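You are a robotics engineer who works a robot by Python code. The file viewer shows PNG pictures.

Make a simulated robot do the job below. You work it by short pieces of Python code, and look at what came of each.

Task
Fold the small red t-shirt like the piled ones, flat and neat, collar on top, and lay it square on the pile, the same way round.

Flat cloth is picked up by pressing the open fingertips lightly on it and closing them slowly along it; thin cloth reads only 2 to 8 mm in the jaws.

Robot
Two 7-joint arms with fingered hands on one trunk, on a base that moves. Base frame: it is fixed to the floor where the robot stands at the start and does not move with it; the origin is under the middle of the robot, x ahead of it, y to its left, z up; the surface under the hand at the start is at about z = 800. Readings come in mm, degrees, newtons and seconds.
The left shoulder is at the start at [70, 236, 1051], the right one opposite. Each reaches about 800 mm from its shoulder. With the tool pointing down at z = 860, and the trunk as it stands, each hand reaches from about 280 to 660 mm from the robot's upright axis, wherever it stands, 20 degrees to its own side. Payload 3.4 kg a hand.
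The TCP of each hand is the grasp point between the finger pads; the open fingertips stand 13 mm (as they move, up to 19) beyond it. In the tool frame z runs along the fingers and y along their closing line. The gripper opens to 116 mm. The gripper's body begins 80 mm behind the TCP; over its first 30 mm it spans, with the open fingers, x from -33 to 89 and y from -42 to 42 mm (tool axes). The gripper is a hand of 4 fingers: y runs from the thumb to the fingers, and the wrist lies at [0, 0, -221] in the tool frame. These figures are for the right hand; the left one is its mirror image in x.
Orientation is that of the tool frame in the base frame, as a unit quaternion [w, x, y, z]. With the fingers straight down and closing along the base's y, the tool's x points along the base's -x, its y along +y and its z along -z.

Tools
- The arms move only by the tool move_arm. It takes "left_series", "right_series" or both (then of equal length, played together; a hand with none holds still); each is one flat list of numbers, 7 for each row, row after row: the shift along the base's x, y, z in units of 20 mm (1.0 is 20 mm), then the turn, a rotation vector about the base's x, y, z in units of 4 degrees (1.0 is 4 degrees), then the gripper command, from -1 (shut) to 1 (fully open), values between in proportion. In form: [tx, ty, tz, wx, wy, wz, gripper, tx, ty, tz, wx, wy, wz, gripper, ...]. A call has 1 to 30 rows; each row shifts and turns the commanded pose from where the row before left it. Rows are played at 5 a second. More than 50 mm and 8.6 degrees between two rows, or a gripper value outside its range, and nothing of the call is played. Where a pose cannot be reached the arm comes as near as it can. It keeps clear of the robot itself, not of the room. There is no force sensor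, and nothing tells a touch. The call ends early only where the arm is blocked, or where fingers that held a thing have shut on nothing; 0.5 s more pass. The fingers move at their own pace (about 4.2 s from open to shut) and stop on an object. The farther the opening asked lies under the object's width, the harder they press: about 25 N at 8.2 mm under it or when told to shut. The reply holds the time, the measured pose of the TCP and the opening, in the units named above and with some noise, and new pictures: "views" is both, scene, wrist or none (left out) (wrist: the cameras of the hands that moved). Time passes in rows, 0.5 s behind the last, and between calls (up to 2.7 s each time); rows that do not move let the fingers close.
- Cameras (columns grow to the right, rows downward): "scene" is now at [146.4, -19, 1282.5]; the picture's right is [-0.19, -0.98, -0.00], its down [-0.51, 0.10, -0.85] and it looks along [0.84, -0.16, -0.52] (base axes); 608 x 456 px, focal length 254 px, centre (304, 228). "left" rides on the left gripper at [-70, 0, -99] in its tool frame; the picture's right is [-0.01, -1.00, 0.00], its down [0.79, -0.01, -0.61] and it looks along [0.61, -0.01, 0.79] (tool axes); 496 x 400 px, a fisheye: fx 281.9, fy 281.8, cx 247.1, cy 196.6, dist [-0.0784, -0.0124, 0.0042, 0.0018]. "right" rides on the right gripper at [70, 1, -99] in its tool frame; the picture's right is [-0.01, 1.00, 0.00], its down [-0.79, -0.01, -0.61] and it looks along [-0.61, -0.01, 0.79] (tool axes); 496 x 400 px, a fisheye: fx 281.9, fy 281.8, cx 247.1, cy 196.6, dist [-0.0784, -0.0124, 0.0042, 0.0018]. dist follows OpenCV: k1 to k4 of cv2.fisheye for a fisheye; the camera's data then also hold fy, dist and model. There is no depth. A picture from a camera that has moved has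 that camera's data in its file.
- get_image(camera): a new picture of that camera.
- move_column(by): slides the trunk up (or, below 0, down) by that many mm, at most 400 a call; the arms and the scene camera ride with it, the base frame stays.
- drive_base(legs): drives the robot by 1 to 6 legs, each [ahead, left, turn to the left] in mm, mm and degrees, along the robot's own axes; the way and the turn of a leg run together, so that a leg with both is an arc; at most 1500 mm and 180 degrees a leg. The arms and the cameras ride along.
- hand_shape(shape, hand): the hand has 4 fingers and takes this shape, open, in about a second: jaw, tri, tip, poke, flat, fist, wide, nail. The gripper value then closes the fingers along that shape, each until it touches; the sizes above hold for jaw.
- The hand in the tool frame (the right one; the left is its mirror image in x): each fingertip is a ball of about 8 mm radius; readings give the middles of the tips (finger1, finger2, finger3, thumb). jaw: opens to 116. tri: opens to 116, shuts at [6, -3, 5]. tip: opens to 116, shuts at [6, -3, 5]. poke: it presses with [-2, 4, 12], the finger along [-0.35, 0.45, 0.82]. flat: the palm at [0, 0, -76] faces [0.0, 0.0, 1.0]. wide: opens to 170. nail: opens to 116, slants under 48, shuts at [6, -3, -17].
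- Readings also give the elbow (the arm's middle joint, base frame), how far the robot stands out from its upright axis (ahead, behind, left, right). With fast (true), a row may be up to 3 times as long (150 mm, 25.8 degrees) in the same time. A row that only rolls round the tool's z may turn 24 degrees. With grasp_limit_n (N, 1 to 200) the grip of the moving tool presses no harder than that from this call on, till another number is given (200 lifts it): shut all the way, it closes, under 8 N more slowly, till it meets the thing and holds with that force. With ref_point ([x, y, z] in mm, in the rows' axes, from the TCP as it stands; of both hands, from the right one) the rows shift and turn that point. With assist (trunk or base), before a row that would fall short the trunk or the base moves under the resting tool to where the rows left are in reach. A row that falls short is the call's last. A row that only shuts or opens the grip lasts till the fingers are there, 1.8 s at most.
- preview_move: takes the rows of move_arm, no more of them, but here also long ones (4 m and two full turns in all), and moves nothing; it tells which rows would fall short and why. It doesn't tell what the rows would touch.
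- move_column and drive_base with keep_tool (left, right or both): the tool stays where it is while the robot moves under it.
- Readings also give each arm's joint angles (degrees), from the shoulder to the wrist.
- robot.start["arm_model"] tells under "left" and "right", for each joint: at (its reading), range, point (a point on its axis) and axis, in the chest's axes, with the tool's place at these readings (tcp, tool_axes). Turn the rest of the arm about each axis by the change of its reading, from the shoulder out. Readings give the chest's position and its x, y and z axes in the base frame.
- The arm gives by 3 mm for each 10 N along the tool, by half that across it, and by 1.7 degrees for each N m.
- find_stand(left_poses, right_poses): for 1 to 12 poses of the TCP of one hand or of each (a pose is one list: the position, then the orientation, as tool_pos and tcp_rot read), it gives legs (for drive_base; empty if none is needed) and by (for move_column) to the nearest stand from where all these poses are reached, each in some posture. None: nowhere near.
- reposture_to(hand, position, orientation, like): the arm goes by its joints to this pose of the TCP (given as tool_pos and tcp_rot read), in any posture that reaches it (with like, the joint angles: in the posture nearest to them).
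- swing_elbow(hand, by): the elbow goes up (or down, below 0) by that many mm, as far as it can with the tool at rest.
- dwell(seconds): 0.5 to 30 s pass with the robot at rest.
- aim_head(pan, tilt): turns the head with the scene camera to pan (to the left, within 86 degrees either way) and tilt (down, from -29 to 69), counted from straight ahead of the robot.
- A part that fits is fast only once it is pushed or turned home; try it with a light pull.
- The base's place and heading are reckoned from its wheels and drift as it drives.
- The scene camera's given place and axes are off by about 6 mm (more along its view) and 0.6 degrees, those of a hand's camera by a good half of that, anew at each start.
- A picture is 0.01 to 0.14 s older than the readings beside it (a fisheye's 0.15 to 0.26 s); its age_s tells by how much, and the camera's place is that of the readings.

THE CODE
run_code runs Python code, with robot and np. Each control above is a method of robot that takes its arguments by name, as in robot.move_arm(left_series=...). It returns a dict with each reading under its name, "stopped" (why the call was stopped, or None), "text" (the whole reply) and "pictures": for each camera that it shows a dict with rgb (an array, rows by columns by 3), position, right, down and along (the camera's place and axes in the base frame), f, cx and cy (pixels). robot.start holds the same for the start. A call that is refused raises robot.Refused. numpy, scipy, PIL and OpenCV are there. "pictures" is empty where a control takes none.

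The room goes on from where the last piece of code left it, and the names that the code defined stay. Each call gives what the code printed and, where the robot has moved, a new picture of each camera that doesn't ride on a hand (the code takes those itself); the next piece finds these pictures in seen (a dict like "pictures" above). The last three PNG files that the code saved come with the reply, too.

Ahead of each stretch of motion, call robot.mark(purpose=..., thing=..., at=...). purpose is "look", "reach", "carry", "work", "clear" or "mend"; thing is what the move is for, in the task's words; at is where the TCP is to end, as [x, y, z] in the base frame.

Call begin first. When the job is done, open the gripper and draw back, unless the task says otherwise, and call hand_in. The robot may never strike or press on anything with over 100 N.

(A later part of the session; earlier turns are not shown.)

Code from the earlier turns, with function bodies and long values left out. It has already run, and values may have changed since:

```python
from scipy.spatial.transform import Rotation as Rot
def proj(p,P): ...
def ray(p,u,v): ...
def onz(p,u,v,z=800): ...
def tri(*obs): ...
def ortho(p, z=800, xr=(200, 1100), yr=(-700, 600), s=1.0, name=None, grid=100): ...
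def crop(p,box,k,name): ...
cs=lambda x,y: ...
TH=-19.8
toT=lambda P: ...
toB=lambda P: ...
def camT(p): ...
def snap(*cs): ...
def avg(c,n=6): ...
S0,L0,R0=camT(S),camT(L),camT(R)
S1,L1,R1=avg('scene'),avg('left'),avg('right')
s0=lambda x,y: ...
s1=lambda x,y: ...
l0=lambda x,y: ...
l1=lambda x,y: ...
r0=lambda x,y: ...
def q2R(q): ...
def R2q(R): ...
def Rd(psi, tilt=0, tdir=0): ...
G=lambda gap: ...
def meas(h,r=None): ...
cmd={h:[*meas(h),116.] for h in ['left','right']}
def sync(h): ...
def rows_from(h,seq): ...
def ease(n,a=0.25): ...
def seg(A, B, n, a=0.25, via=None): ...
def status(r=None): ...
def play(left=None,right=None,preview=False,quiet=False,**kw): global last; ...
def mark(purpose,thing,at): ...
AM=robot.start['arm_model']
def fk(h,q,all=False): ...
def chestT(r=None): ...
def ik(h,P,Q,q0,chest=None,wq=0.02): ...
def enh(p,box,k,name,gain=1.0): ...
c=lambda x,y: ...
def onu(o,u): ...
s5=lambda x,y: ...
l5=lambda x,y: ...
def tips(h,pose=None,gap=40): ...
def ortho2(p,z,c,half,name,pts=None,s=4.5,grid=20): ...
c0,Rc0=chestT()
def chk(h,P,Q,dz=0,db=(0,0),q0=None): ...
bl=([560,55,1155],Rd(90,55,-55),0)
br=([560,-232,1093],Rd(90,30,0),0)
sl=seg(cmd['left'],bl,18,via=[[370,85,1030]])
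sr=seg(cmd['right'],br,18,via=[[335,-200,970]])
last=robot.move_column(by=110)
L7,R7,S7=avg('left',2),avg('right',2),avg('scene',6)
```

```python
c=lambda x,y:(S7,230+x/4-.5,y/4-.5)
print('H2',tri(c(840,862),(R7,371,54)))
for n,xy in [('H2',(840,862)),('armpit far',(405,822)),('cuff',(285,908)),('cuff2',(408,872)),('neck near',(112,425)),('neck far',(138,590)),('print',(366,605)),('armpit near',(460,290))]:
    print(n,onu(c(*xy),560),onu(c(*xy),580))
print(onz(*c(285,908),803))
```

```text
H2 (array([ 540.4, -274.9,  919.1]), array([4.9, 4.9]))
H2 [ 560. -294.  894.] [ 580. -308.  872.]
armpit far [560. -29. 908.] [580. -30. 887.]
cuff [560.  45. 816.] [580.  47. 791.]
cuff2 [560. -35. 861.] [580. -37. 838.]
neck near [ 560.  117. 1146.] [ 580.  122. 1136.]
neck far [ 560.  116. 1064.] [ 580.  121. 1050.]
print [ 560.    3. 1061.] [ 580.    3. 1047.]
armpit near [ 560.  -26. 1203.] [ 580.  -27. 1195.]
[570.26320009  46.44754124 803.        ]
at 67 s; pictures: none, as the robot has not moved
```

```python
from scipy.interpolate import CubicSpline, PchipInterpolator
from scipy.spatial.transform import Slerp
def spline(keys,times,n,a=0.15):
    # keys: list of (pos,rot,gap); times 0..1
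    Pk=PchipInterpolator(times,np.array([k[0] for k in keys],float)); Sk=Slerp(times,Rot.concatenate([k[1] for k in keys]))
    e=np.clip(ease(n,a),0,1)
    return [(Pk(t),Sk(t),float(np.interp(t,times,[k[2] for k in keys]))) for t in e]
mark('work','red t-shirt, lay it flat face down',[335,52,900])
aL=([745,55,1290],Rd(90,58,-45),0); aR=([745,-241,1224],Rd(90,42,0),0)
sl=seg(cmd['left'],aL,10,a=0.45,via=[[600,55,1295]]); sr=seg(cmd['right'],aR,10,a=0.45,via=[[600,-238,1230]])
sl+=[aL]*2; sr+=[aR]*2
play(sl,sr,quiet=True)
T=[0,0.1,0.42,0.74,1]
kl=[aL,([725,55,1250],Rd(90,58,-45),0),([575,55,1130],Rd(90,55,-60),0),([435,55,1005],Rd(90,50,-80),0),([332,55,900],Rd(90,45,-95),0)]
kr=[aR,([725,-241,1184],Rd(90,40,0),0),([578,-241,1064],Rd(90,25,0),0),([445,-241,938],Rd(90,10,0),0),([352,-241,836],Rd(90,0,0),0)]
sl=spline(kl,T,26); sr=spline(kr,T,26)
t=robot.preview_move(left_series=rows_from('left',sl),right_series=rows_from('right',sr))['text'];print(t[:300])
if 'every row' in t:
    play(sl,sr)
    L8,R8,S8=avg('left',2),avg('right',2),avg('scene',8);crop(L8,(0,0,496,400),2,'c1.png');crop(R8,(0,0,496,400),2,'c2.png')
    ortho(S8,z=805,name='o1.png',xr=(260,760),yr=(-350,200),s=2.0,grid=50)
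```

```text
every row is in reach
left fingertips at the last pose, as now bent (base frame): [[420.0, -76.0, 887.0], [411.0, -102.0, 913.0], [425.0, -108.0, 911.0], [433.0, -83.0, 884.0]]
right fingertips at the last pose, as now bent (base frame): [[338.0, -394.0, 836.0], [349.0, -358.0, 834.0], [364.0, -363.
t 76.7 stopped None base [113.9, -37.7, -19.5] chest [ 1.000e+00 -2.000e+00  1.161e+03]
left [307.8  55.  900.4] cmd [332.  55. 900.] rot err 1.1 gap 11.1 j [101.7, 63.4, -125.4, 134.7, -70.0, 30.8, 48.6] elb [ 209.  469. 1174.]
right [ 337.  -240.8  836.1] cmd [ 352. -241.  836.] rot err 1.1 gap 11.9 j [101.2, 69.1, -124.1, 132.2, -102.6, 70.4, 64.3] elb [ 192. -484. 1168.]
at 77 s; pictures: scene, c1.png, c2.png, o1.png
```

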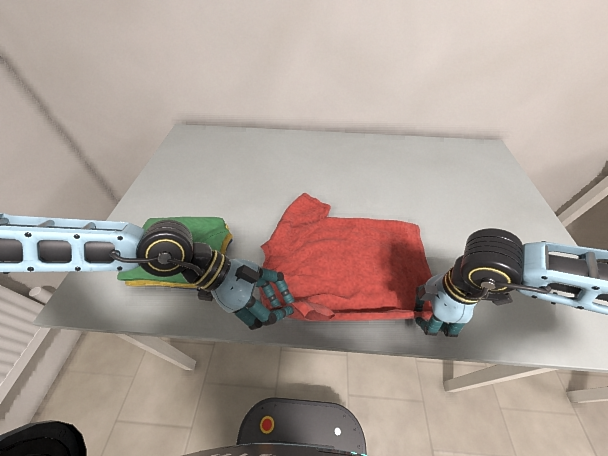

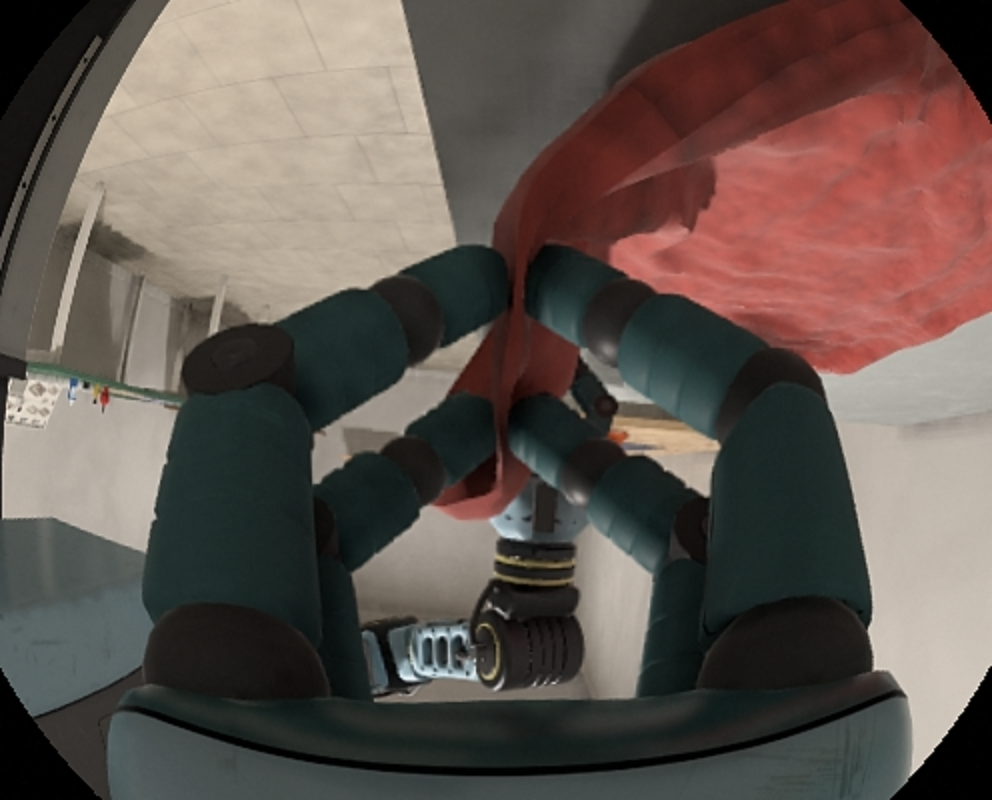

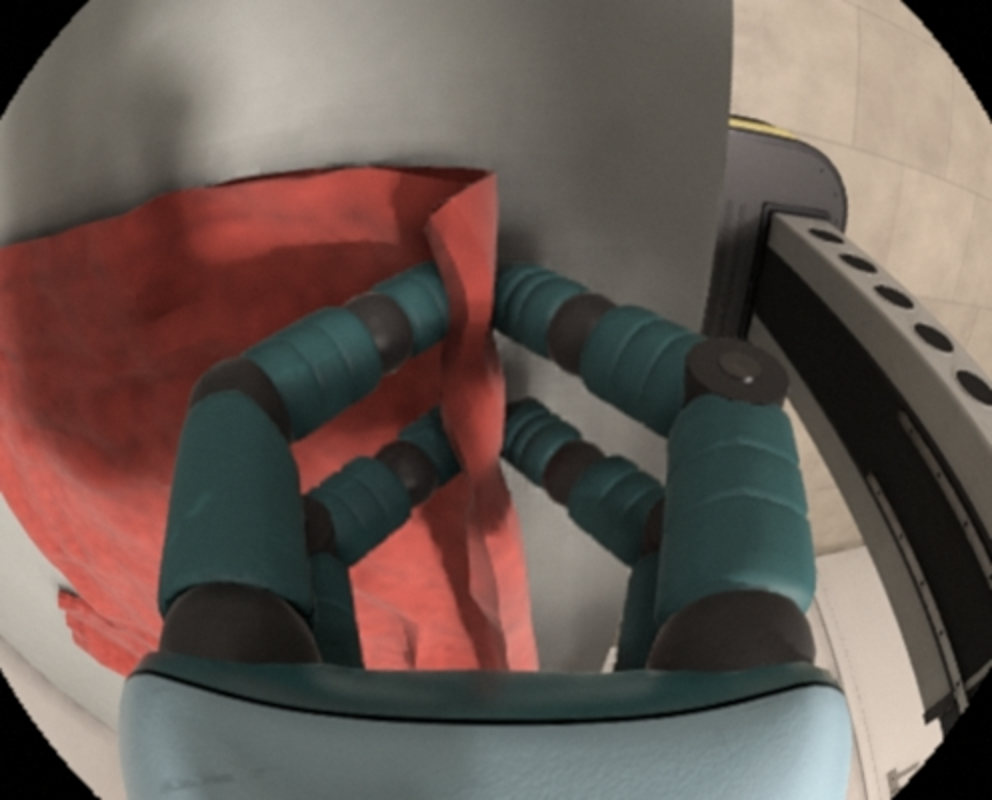

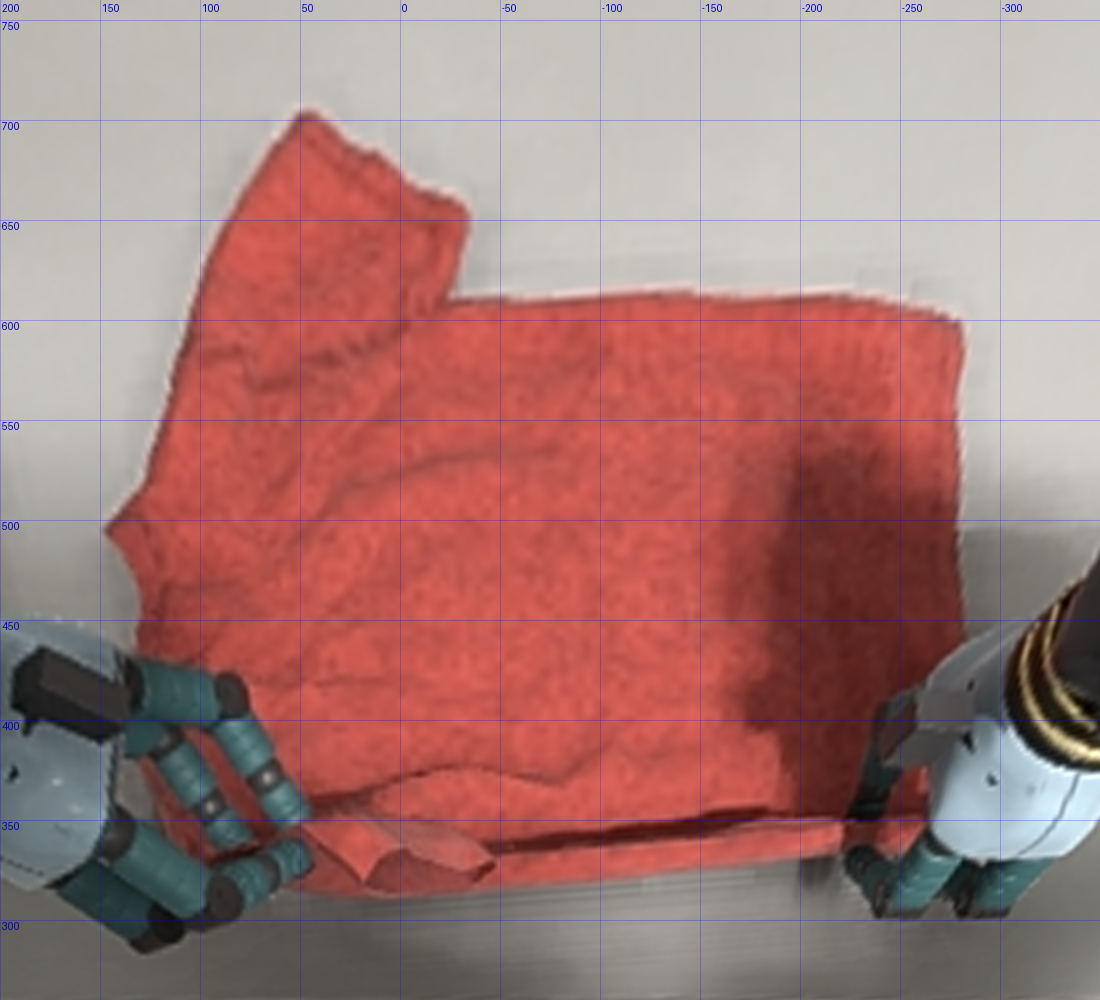

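```python
sync('left');sync('right')
mark('work','red t-shirt, fold the near side in',[476,57,826])
el=([476,57,828],Rd(146,10,-120),0); er=([392,-243,826],Rd(90,20,180),0)
sl=seg(cmd['left'],el,16,via=[[345,55,935],[450,56,900]]); sr=seg(cmd['right'],er,16,via=[[345,-241,862],[385,-242,860]])
print([np.linalg.norm(a[0]-b[0]).round() for a,b in zip(sl[::3],sr[::3])])
play(sl,sr)
L8,R8,S8=avg('left',2),avg('right',2),avg('scene',8);crop(L8,(0,0,496,400),2,'c1.png');crop(R8,(0,0,496,400),2,'c2.png')
ortho(S8,z=808,name='o1.png',xr=(260,760),yr=(-350,200),s=2.0,grid=50)
```

```text
[np.float64(304.0), np.float64(303.0), np.float64(303.0), np.float64(305.0), np.float64(310.0), np.float64(312.0)]
t 80.3 stopped None base [113.9, -37.7, -19.5] chest [   2.   -3. 1161.]
left [475.9  56.5 827.5] cmd [476.  57. 828.] rot err 0.3 gap 10.9 j [103.2, 17.4, -129.0, 85.8, -61.5, 52.7, 108.0] elb [ 331.  296. 1204.]
right [ 391.6 -243.7  826.2] cmd [ 392. -243.  826.] rot err 0.3 gap 11.9 j [94.9, 51.4, -118.3, 100.9, -76.5, 78.6, 44.7] elb [ 263. -435. 1164.]
at 80 s; pictures: scene, c1.png, c2.png, o1.png
```

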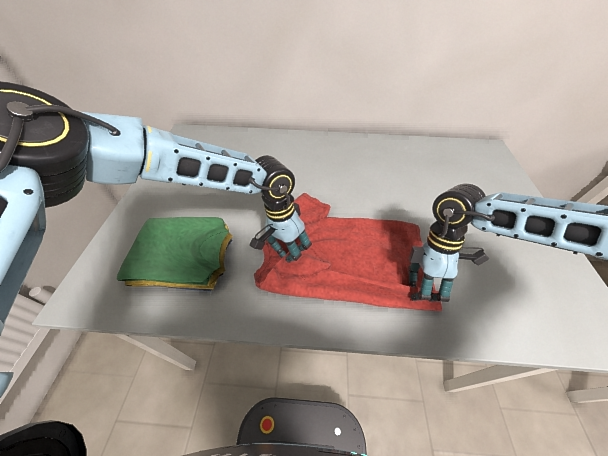

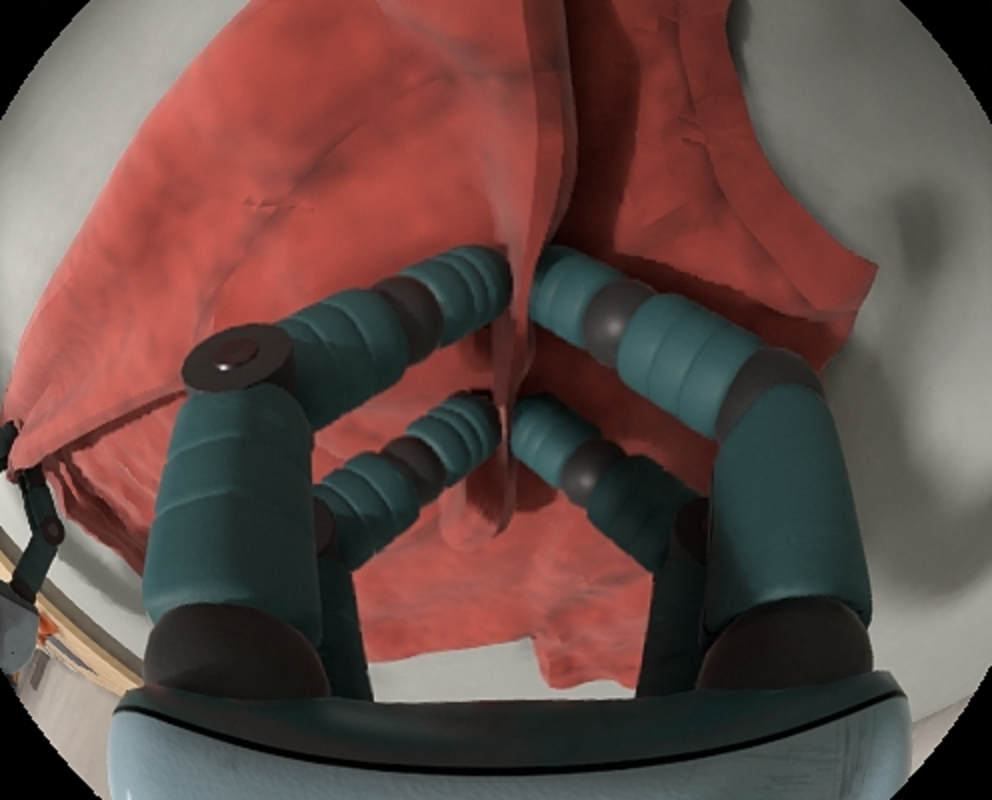

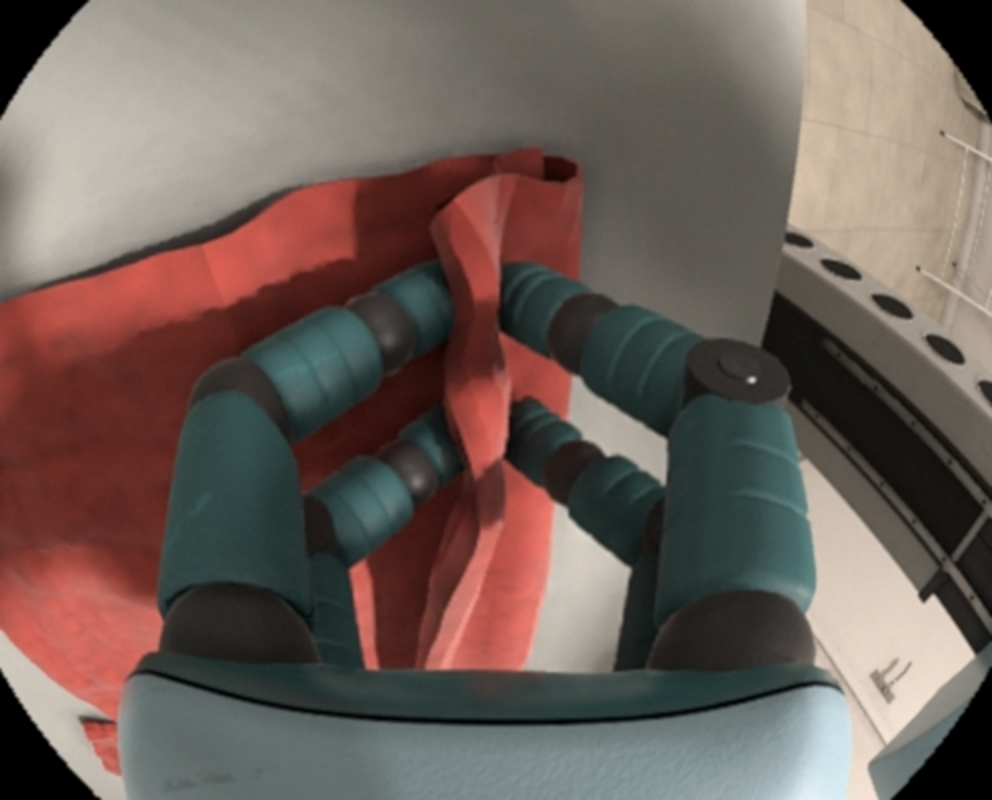

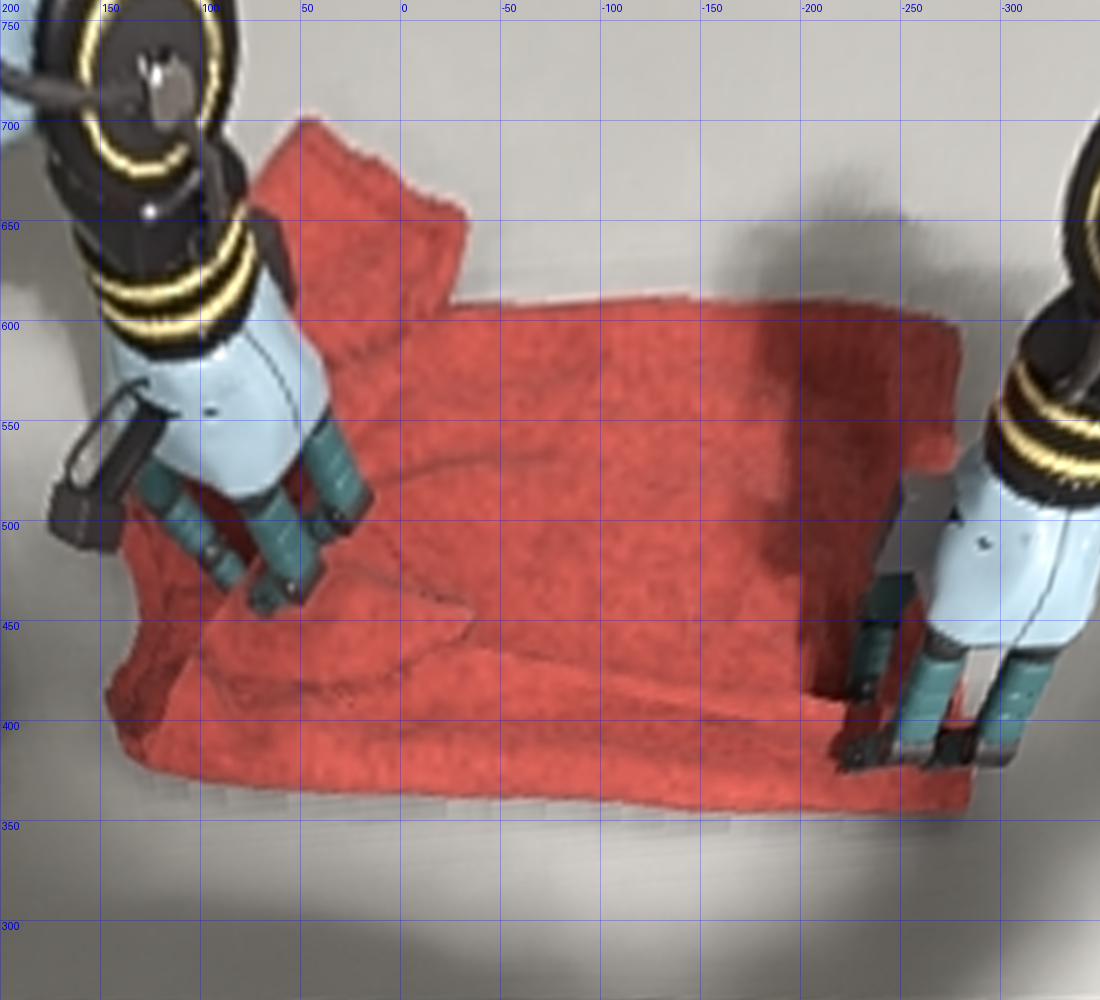

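```python
el=([457,59,826],Rd(148,10,-120),0); er=([404,-243,825],Rd(90,20,180),0)
sl=seg(cmd['left'],el,5,via=[[462,58,842]]); sr=seg(cmd['right'],er,5)
play(sl,sr)
S8=avg('scene',8)
ortho(S8,z=808,name='o1.png',xr=(300,720),yr=(-350,200),s=2.0,grid=50)
```

```text
t 81.7 stopped None base [113.9, -37.7, -19.5] chest [   2.   -3. 1161.]
left [457.1  57.9 825.4] cmd [457.  59. 826.] rot err 0.3 gap 10.9 j [103.3, 19.8, -128.2, 91.1, -65.1, 52.0, 113.9] elb [ 328.  307. 1204.]
right [ 404.  -243.3  825. ] cmd [ 404. -243.  825.] rot err 0.4 gap 11.9 j [94.2, 49.6, -117.7, 97.5, -75.7, 79.0, 43.1] elb [ 269. -428. 1162.]
at 82 s; pictures: scene, o1.png
```

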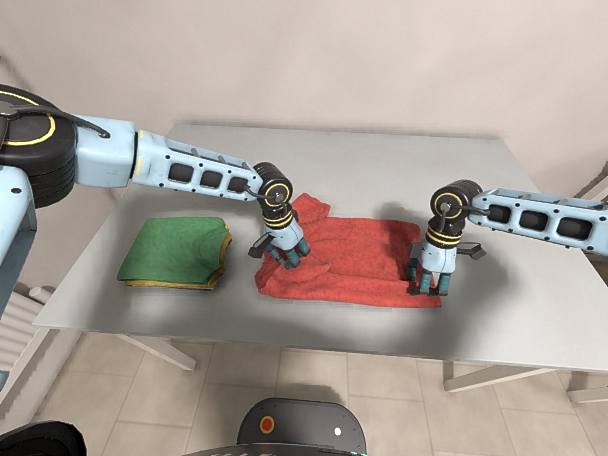

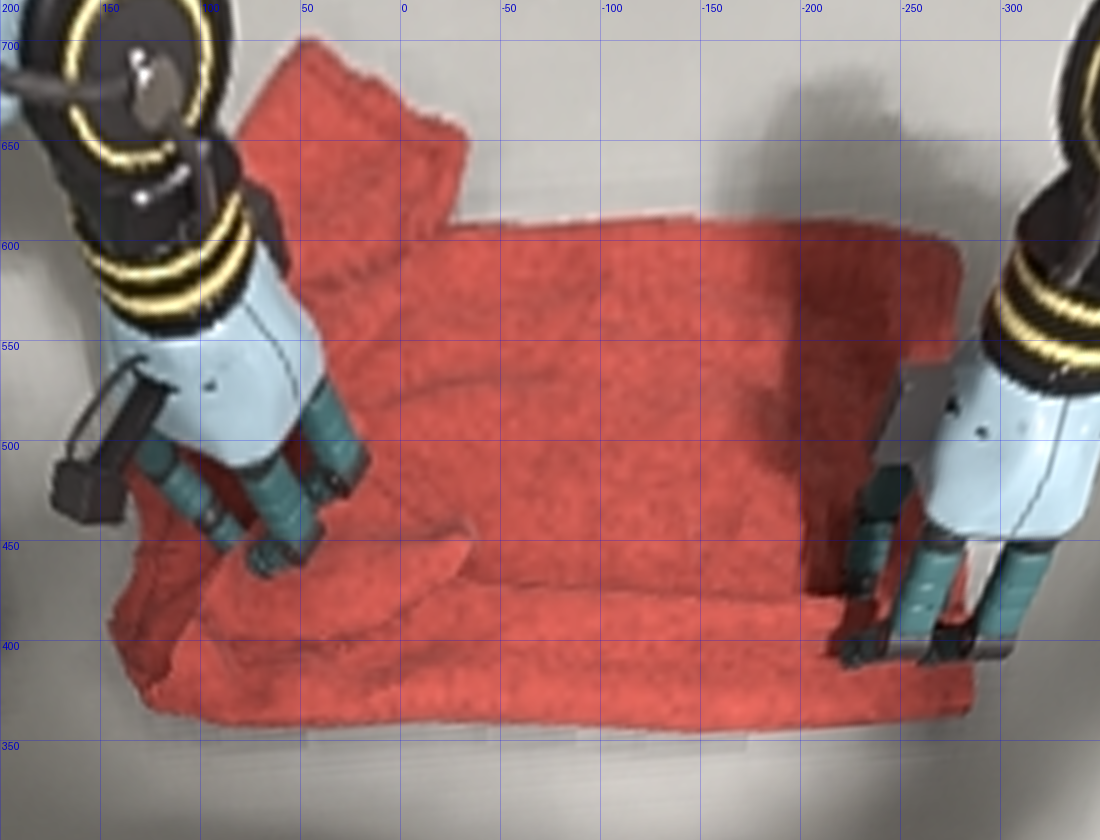

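```python
mark('clear','red t-shirt',[540,110,930])
l0_,r0_=cmd['left'],cmd['right']
nl=np.array([0.53,0.85,0]); nr=np.array([1,0,0])
sl=[(l0_[0]+nl*d+[0,0,z],l0_[1],g) for g,d,z in [(12,1,0),(20,4,0),(28,8,1),(36,11,2),(40,13,4),(40,14,8)]]
sr=[(r0_[0]+nr*d+[0,0,z],r0_[1],g) for g,d,z in [(12,1,0),(20,4,0),(28,8,0),(36,11,1),(40,13,3),(40,15,7)]]
sl+=seg(sl[-1],([560,150,930],Rd(146),40),9,via=[[480,85,900]])
sr+=seg(sr[-1],([530,-215,930],Rd(90),40),9,via=[[445,-243,890]])
play(sl,sr)
S9,L9,R9=avg('scene',10),avg('left',3),avg('right',3)
ortho(S9,z=806,name='o1.png',xr=(300,760),yr=(-350,200),s=2.0,grid=50)
crop(L9,(0,0,496,400),2,'c1.png');crop(R9,(0,0,496,400),2,'c2.png')
print('wall foot',onz(S0,30,455,0).round(),onz(S0,106,365,0).round(), onz(S1,0,425,0).round(),onz(S1,75,318,0).round())
print('valve',tri((S0,50,340),(S9,36,292)),'radiator top',tri((S0,42,345),(S9,27,296)))
```

```text
t 85.4 stopped None base [113.9, -37.7, -19.5] chest [   3.   -3. 1158.]
left [559.9 149.9 929.3] cmd [560. 150. 930.] rot err 0.3 gap 40.3 j [111.2, 22.4, -125.5, 73.9, -62.7, 71.3, 96.5] elb [ 317.  319. 1237.]
right [ 529.9 -215.2  929.5] cmd [ 530. -215.  930.] rot err 0.5 gap 40.5 j [104.8, 42.0, -111.5, 87.7, -78.2, 78.8, 42.7] elb [ 287. -400. 1204.]
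wall foot [ 235. 1153.    0.] [ 599. 1149.    0.] [  44. 1187.    0.] [ 462. 1156.    0.]
valve (array([ 467.1, 1084.2,  413.4]), array([4.4, 4.4])) radiator top (array([ 454.3, 1121.7,  395.5]), array([8.8, 8.8]))
at 85 s; pictures: scene, o1.png, c1.png, c2.png
```

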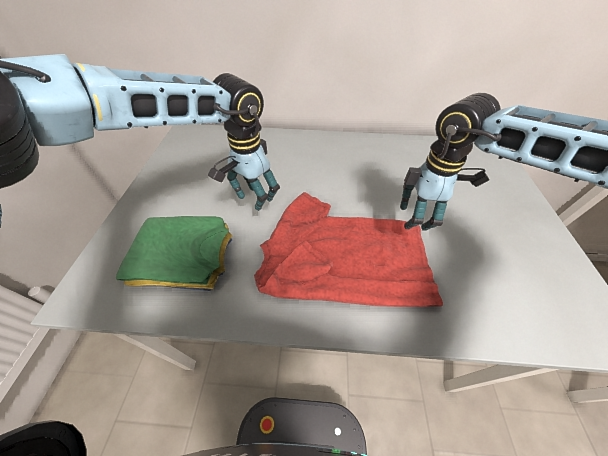

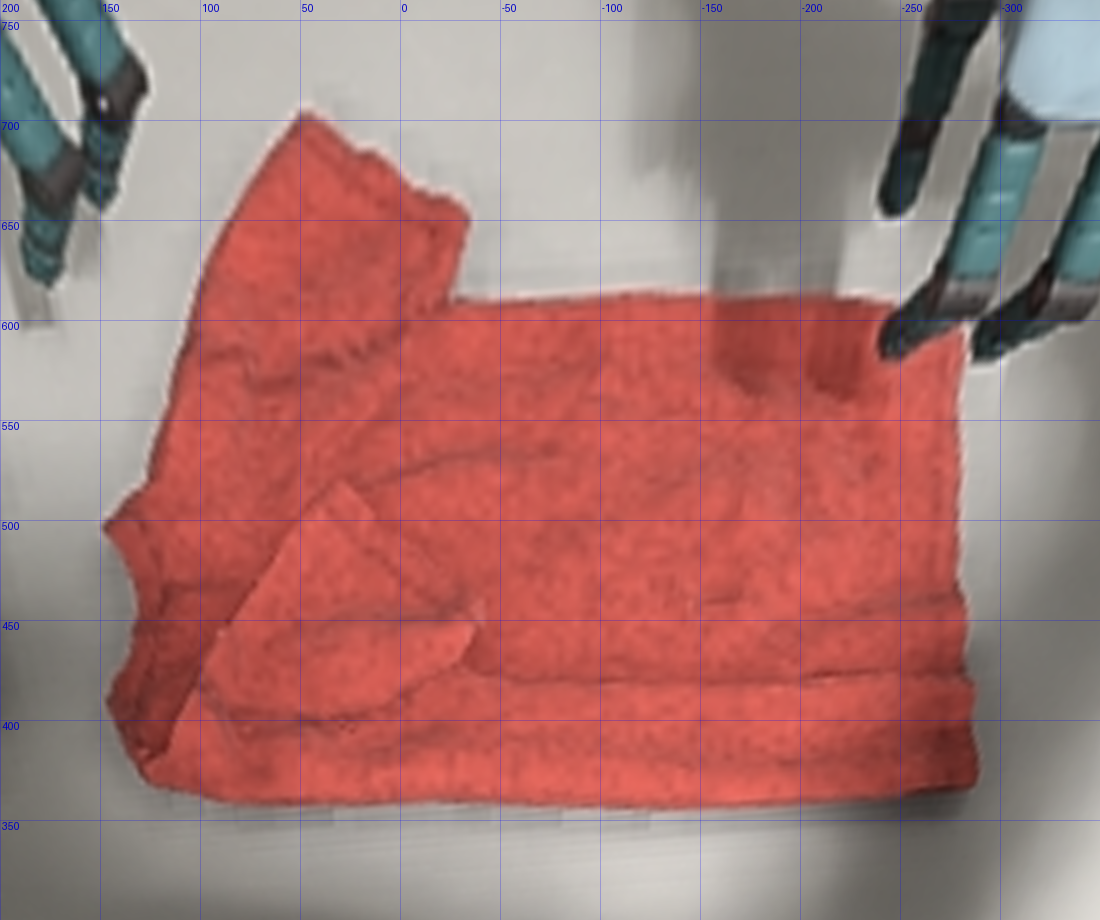

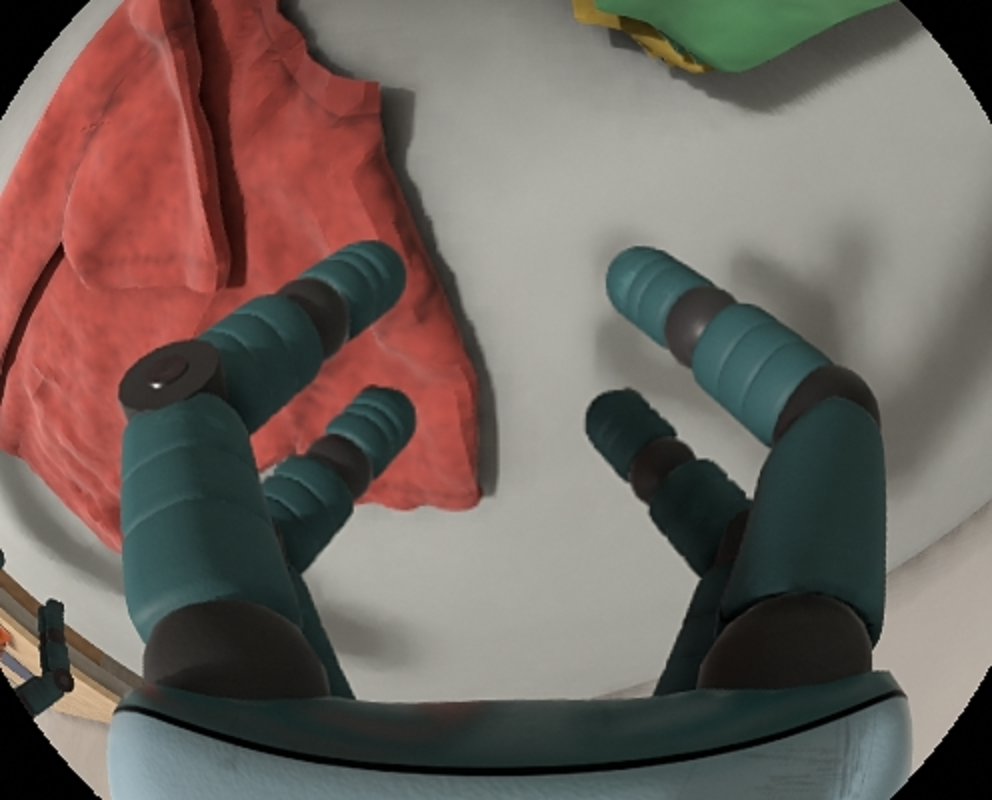

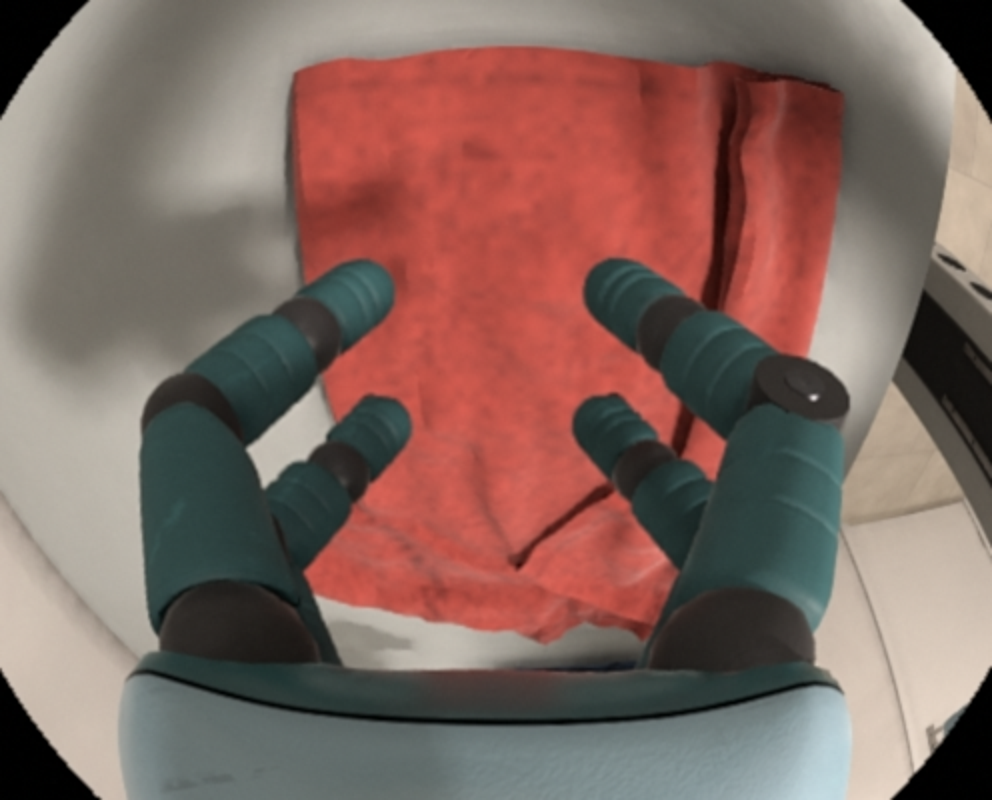

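```python
def segdist(p1,q1,p2,q2):
    t=np.linspace(0,1,25)[:,None]; A=p1+(q1-p1)*t; B=p2+(q2-p2)*t
    return np.min(np.linalg.norm(A[:,None]-B[None],axis=2))
def caps(h,q,chest):
    c,Rc=chest; P,Q,pts=fk(h,q,True); W=lambda x:Rc.apply(x)+c
    sx=1 if h=='right' else -1
    T=lambda v:W(P+Q.apply(v))
    return [(W(pts[1]),W(pts[3]),55),(W(pts[3]),T([0,0,-221]),45),(T([0,0,-221]),T([0,0,-100]),46),(T([sx*40,0,-110]),T([sx*80,0,-105]),18),(T([0,0,-90]),T([0,0,-10]),33)]
def clear(ql,qr,chest):
    return min(segdist(a[0],a[1],b[0],b[1])-a[2]-b[2] for a in caps('left',ql,chest) for b in caps('right',qr,chest))
def stand(u,w,th,z): return (np.array([u+2,w-2,z]),Rot.from_euler('z',th,degrees=True))
def evalp(st,pairs,verbose=True):
    ql=np.array([105,25,-122,80,-65,65,40.]);qr=np.array([105,25,-112,80,-75,75,90.]);out=[]
    for (PL,QL),(PR,QR) in pairs:
        ql,el,eL=ik('left',PL,QL,ql,st); qr,er,eR=ik('right',PR,QR,qr,st)
        mg=lambda h,q:np.min(np.minimum(q-np.array(AM[h]['range'])[:,0],np.array(AM[h]['range'])[:,1]-q))
        out.append((el,er,mg('left',ql),mg('right',qr),clear(ql,qr,st)))
        if verbose: print('  ',np.round(out[-1]),ql.round(),qr.round())
        ql[:6]=0.5*ql[:6]+0.5*np.array([105,25,-122,80,-65,65]); qr[:6]=0.5*qr[:6]+0.5*np.array([105,25,-112,80,-75,75])
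    return np.array(out)
pairs=[(([652,66,813],Rd(146)),([592,-245,813],Rd(90))),
       (([450,66,828],Rd(34)),([500,-245,825],Rd(90,20,0))),
       (([520,-265,815],Rd(0)),([388,-265,815],Rd(0))),
       (([520,-75,1000],Rd(0)),([388,-75,1000],Rd(0))),
       (([520,108,835],Rd(0,15,-90)),([388,108,835],Rd(0,15,-90)))]
for st in [(30,-100,0,1158),(30,-60,-15,1158),(30,0,-25,1158),(50,-20,-15,1110)]:
    print(st); evalp(stand(*st),pairs)
```

```text
(30, -100, 0, 1158)
   [  0.   0.  22.  32. 225.] [  87.    7. -125.   32.  -61.   70.   77.] [  90.   21. -115.   66.  -79.   67.   42.]
   [  0.   0.  16.  29. 219.] [ 108.   39. -131.  111.  -87.   58.   10.] [  93.   42. -117.  115. -120.   63.   83.]
   [18.  0.  1.  6. 18.] [  73.  -22.  -90.   37. -105.   77.  -29.] [  91.   50. -116.  124. -104.   69.  166.]
   [ 0.  0. 27.  1. 22.] [105.  16. -99.  82. -75.  88. -26.] [ 129.    9. -114.  106.  -55.   68.  171.]
   [ 0. 47. 31.  1. 52.] [  95.   51. -116.   94.  -75.   59.  -54.] [  66.  -22.  -86.   63. -117.   94.  171.]
(30, -60, -15, 1158)
   [  0.   0.  11.  16. 225.] [ 100.   32. -136.   66.  -62.   59.   94.] [  82.   -7. -111.   29.  -76.   74.   20.]
   [  0.   0.   3.  35. 219.] [ 118.   52. -144.  124.  -93.   55.   23.] [  90.   27. -112.  101. -114.   59.   68.]
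   [ 0.  0.  8. 20. 26.] [  86.  -15. -119.   39.  -70.   70.  -23.] [  92.   35. -114.  111.  -97.   68.  152.]
   [ 0.  0. 31.  6. 31.] [ 120.   30. -116.   96.  -65.   78.  -18.] [110.   4. -96.  97. -71.  83. 166.]
   [ 0. 70. 16.  1. 75.] [ 108.   72. -131.  110.  -82.   55.  -44.] [  65.  -22.  -90.   74. -119.   89.  170.]
(30, 0, -25, 1158)
   [  0.  20.   6.   5. 229.] [ 106.   40. -141.   76.  -64.   55.  104.] [  78.  -18. -103.   12.  -84.   72.    6.]
   [  0.   0.   1.  38. 219.] [ 120.   57. -146.  129.  -96.   57.   35.] [  88.   22. -109.   90. -109.   56.   52.]
   [ 0.  0. 10. 33. 29.] [  85.  -13. -118.   34.  -69.   71.  -21.] [  92.   29. -114.  101.  -92.   67.  137.]
   [ 0.  0. 29. 17. 37.] [ 121.   34. -118.   98.  -66.   79.  -10.] [111.   2. -97.  95. -70.  82. 155.]
   [ 0. 65. 17.  1. 78.] [ 108.   82. -130.  119.  -90.   57.  -32.] [  61.  -22.  -90.   78. -124.   92.  163.]
(50, -20, -15, 1110)
   [  0.   0.  11.  32. 225.] [ 108.   30. -136.   74.  -62.   61.  101.] [  91.    9. -110.   53.  -76.   75.   27.]
   [  0.   0.  11.  33. 219.] [ 121.   49. -136.  128.  -87.   62.   29.] [  98.   38. -113.  111. -109.   61.   64.]
   [ 1.  0.  1. 24. 26.] [ 83. -22. -97.  30. -89.  82. -23.] [ 101.   45. -116.  120.  -92.   70.  148.]
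   [ 0.  0. 26.  8. 35.] [ 115.   25. -102.   91.  -68.   89.  -12.] [118.  13. -95. 105. -63.  85. 164.]
   [ 0. 44. 26.  1. 54.] [ 107.   72. -121.  118.  -83.   62.  -33.] [  73.  -22.  -88.   77. -110.   98.  171.]
at 85 s; pictures: none, as the robot has not moved
```

```python
print('leg foot',onz(S9,190,368,0).round(),onz(S1,183,364,0).round(),'right',onz(S9,447,390,0).round())
print('base front',tri((S9,300,398),(S1,300,395.5)),[onz(S9,*q,z).round() for z in (200,300) for q in [(300,398),(238,440),(366,440)]])
def scan(u0,th,z,zt,tilt=0,ws=range(-100,460,40)):
    st=stand(u0,0,th,z); ql=np.array([105,25,-122,90,-65,65,150.]);qr=np.array([100,10,-112,60,-75,75,-20.]); row=[]
    for w in ws:
        a,el,_=ik('left',[388,w,zt],Rd(180,tilt,90),ql,st); b,er,_=ik('right',[520,w,zt],Rd(180,tilt,90),qr,st)
        mg=lambda h,q:np.min(np.minimum(q-np.array(AM[h]['range'])[:,0],np.array(AM[h]['range'])[:,1]-q))
        row.append(f"{w}:{'X' if max(el,er)>1 else ''}{mg('left',a):.0f}/{mg('right',b):.0f}/{clear(a,b,st):.0f}")
    print(u0,th,z,zt,tilt,' '.join(row))
for th in [20,30,40]:
    for u0 in [20,70]:
        scan(u0,th,1130,815)
scan(50,30,1130,1080,20);scan(50,30,1130,875,30)
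```

```text
leg foot [306. 560.   0.] [306. 553.   0.] right [ 308. -632.    0.]
base front (array([222. ,  27.4,  82.1]), array([0.7, 0.7])) [array([214.,  26., 200.]), array([ 75., 232., 200.]), array([ 109., -215.,  200.]), array([207.,  24., 300.]), array([ 80., 212., 300.]), array([ 111., -196.,  300.])]
20 20 1130 815 0 -100:X1/23/44 -60:1/23/33 -20:6/25/35 20:11/27/36 60:13/28/36 100:15/30/36 140:19/32/35 180:23/25/34 220:21/14/29 260:X19/1/19 300:X18/1/23 340:X16/1/25 380:X16/1/30 420:X16/1/41
70 20 1130 815 0 -100:X1/22/38 -60:X1/22/36 -20:1/24/39 20:1/26/40 60:2/28/40 100:5/29/40 140:9/31/40 180:14/27/39 220:19/18/38 260:16/7/34 300:X14/1/31 340:X12/1/32 380:X12/1/35 420:X12/1/45
20 30 1130 815 0 -100:X1/25/67 -60:X1/24/53 -20:X1/23/38 20:2/23/38 60:9/24/39 100:15/26/39 140:22/28/39 180:27/30/39 220:25/32/37 260:24/24/34 300:23/6/22 340:X22/1/21 380:X22/1/23 420:X22/1/27
70 30 1130 815 0 -100:X1/14/56 -60:X1/17/44 -20:1/21/40 20:6/23/40 60:11/24/40 100:14/26/40 140:18/27/40 180:22/29/40 220:23/31/40 260:22/26/40 300:20/16/37 340:X19/1/29 380:X18/1/30 420:X18/1/33
20 40 1130 815 0 -100:X1/18/95 -60:X1/19/78 -20:X1/22/63 20:X1/25/50 60:1/23/40 100:3/23/40 140:9/24/40 180:15/26/40 220:20/28/40 260:25/30/40 300:27/32/38 340:27/20/32 380:X27/8/24 420:X27/7/25
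70 40 1130 815 0 -100:X1/7/74 -60:X1/9/63 -20:X1/12/49 20:1/16/40 60:3/22/40 100:9/23/40 140:16/24/40 180:22/25/40 220:27/27/40 260:26/29/40 300:25/31/40 340:24/25/40 380:X24/5/29 420:X24/3/30
50 30 1130 1080 20 -100:X1/16/54 -60:X1/20/74 -20:X1/24/61 20:X1/27/47 60:4/31/38 100:12/35/39 140:17/37/40 180:18/38/40 220:19/39/40 260:19/39/39 300:20/35/38 340:20/24/36 380:21/3/24 420:X21/1/26
50 30 1130 875 30 -100:X1/15/69 -60:X1/14/75 -20:X1/15/71 20:X1/17/57 60:X1/20/45 100:1/24/39 140:3/29/40 180:10/35/40 220:16/37/40 260:20/38/40 300:19/39/40 340:16/36/40 380:13/26/38 420:11/13/34
at 85 s; pictures: none, as the robot has not moved
```

```python
def baseT(r=None):
    r=r or last; x,y,th=r['robot x, y, heading']; p=toT([x,y,0]); return p[0],p[1],th-TH
def leg_to(u,w,th):
    u0,w0,t0=baseT(); dt=th-t0
    d=Rot.from_euler('z',-(t0+dt/2),degrees=True).apply([u-u0,w-w0,0]); k=np.sinc(np.radians(dt/2)/np.pi)
    return [float(d[0]/k),float(d[1]/k),float(dt)]
mark('reach','red t-shirt, far sleeve and far hem corner',[649,67,815])
last=robot.drive_base(legs=[leg_to(35,-100,0)])
sync('left');sync('right');status();print(baseT())
sl=seg(cmd['left'],([649,67,862],Rd(146),40),7); sr=seg(cmd['right'],([591,-247,862],Rd(88),40),7)
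play(sl,sr)
L10,R10,S10=avg('left',3),avg('right',3),avg('scene',4)
ortho2(L10,805,(649,67),100,'o1.png',tips('left'));ortho2(R10,805,(580,-240),100,'o2.png',tips('right'))
ortho(S10,z=806,name='o3.png',xr=(300,760),yr=(-350,200),s=2.0,grid=50)
```

```text
t 87.0 stopped None base [113.0, -142.1, -19.6] chest [  39. -101. 1158.]
left [596.7  49.6 929.1] cmd [596.7  49.6 929.1] rot err 0.0 gap 40.3 j [111.1, 22.4, -125.5, 73.9, -62.7, 71.3, 96.5] elb [ 354.  221. 1237.]
right [ 565.3 -315.3  928.7] cmd [ 565.3 -315.3  928.7] rot err 0.0 gap 40.5 j [104.8, 42.1, -111.5, 87.8, -78.2, 78.8, 42.7] elb [ 323. -497. 1204.]
(np.float64(34.51744618154961), np.float64(-98.5328164070419), 0.1999999999999993)
t 88.8 stopped None base [113.1, -142.2, -19.6] chest [  39.  -99. 1158.]
left [648.6  68.9 861.5] cmd [649.  67. 862.] rot err 0.2 gap 40.5 j [96.6, 13.7, -124.6, 48.4, -62.3, 70.6, 83.5] elb [ 375.  180. 1173.]
right [ 590.8 -245.   862.6] cmd [ 591. -247.  862.] rot err 0.3 gap 40.5 j [95.2, 26.5, -111.7, 74.0, -79.8, 73.0, 47.2] elb [ 363. -432. 1171.]
at 89 s; pictures: scene, o1.png, o2.png, o3.png
```

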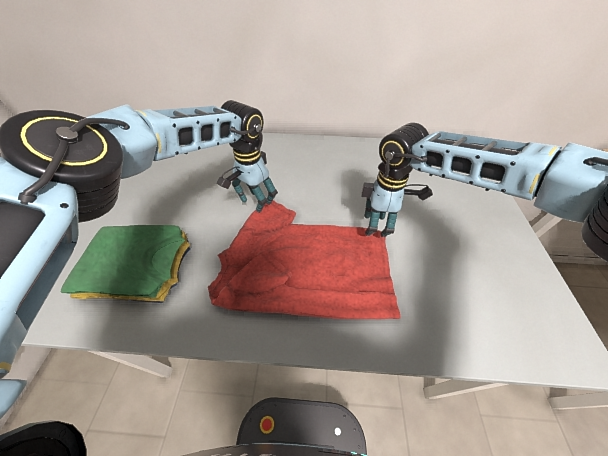

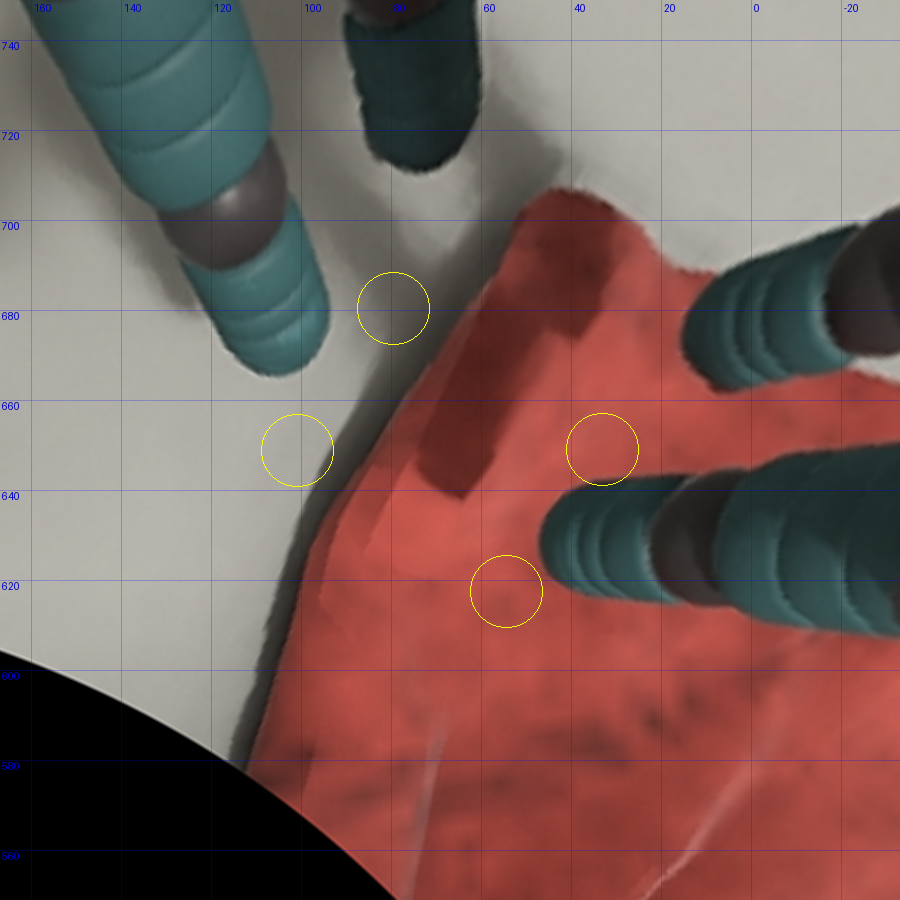

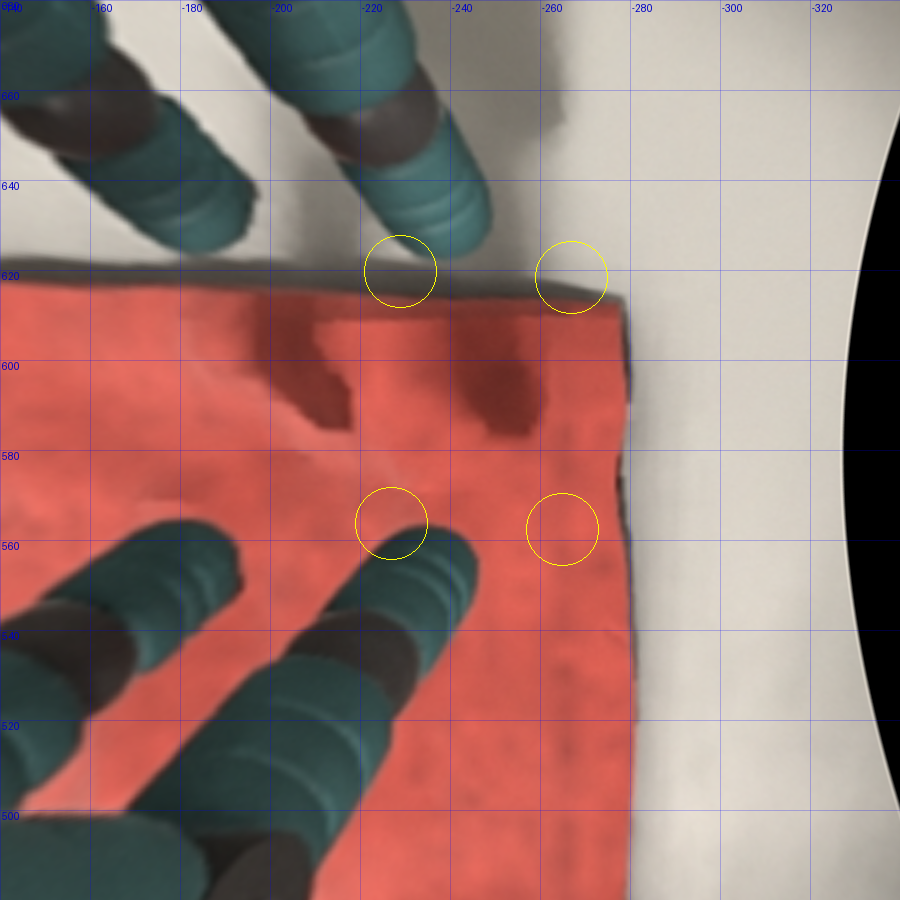

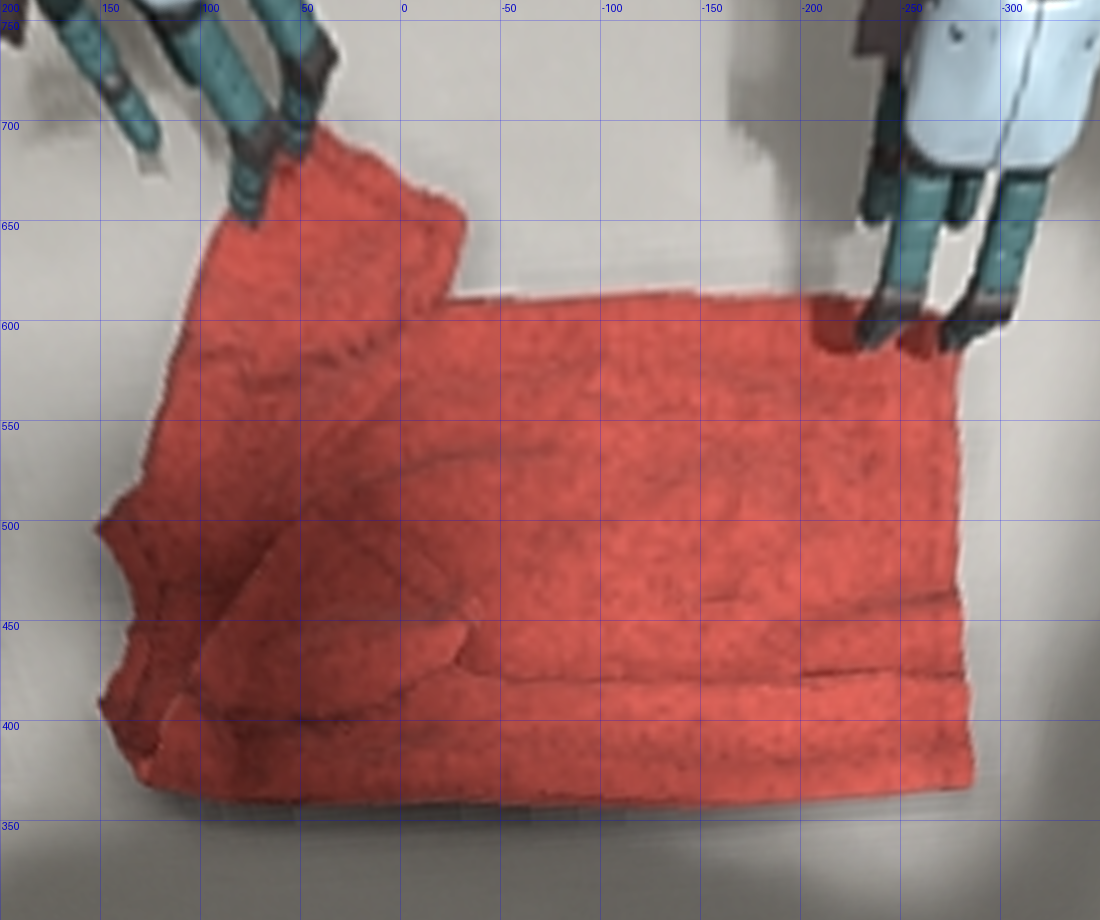

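```python
sync('left');sync('right')
gl=([647,65,815],Rd(147),40); gr=([596,-245,815],Rd(88),40)
sl=seg(cmd['left'],gl,6,a=0.3); sr=seg(cmd['right'],gr,6,a=0.3)
gs=[40,34,28,22,16,10,4,0,0,0,0]
sl+=[(gl[0],gl[1],g) for g in gs]; sr+=[(gr[0],gr[1],g) for g in gs]
play(sl,sr)
print(last['left_fingertips'],last['right_fingertips'])
L6,R6=snap('left','right');crop(L6,(0,0,496,400),2,'c1.png');crop(R6,(0,0,496,400),2,'c2.png')
```

```text
t 92.8 stopped None base [113.1, -142.2, -19.6] chest [  39.  -99. 1158.]
left [646.8  65.  815.3] cmd [647.  65. 815.] rot err 0.3 gap 12.9 j [90.5, 11.4, -124.7, 43.5, -62.8, 67.2, 83.0] elb [ 377.  169. 1144.]
right [ 596.1 -245.2  815.6] cmd [ 596. -245.  815.] rot err 0.2 gap 13.9 j [89.8, 24.0, -112.8, 69.0, -81.9, 68.3, 45.7] elb [ 366. -421. 1146.]
[[-18.8, 5.1, 0.6], [18.8, 8.4, 1.8], [19.2, -7.9, 2.6], [-17.7, -10.1, 2.4]] [[18.7, 6.2, 1.4], [-18.6, 9.3, 1.2], [-18.1, -7.6, 1.0], [18.9, -9.2, 2.3]]
at 93 s; pictures: scene, c1.png, c2.png
```

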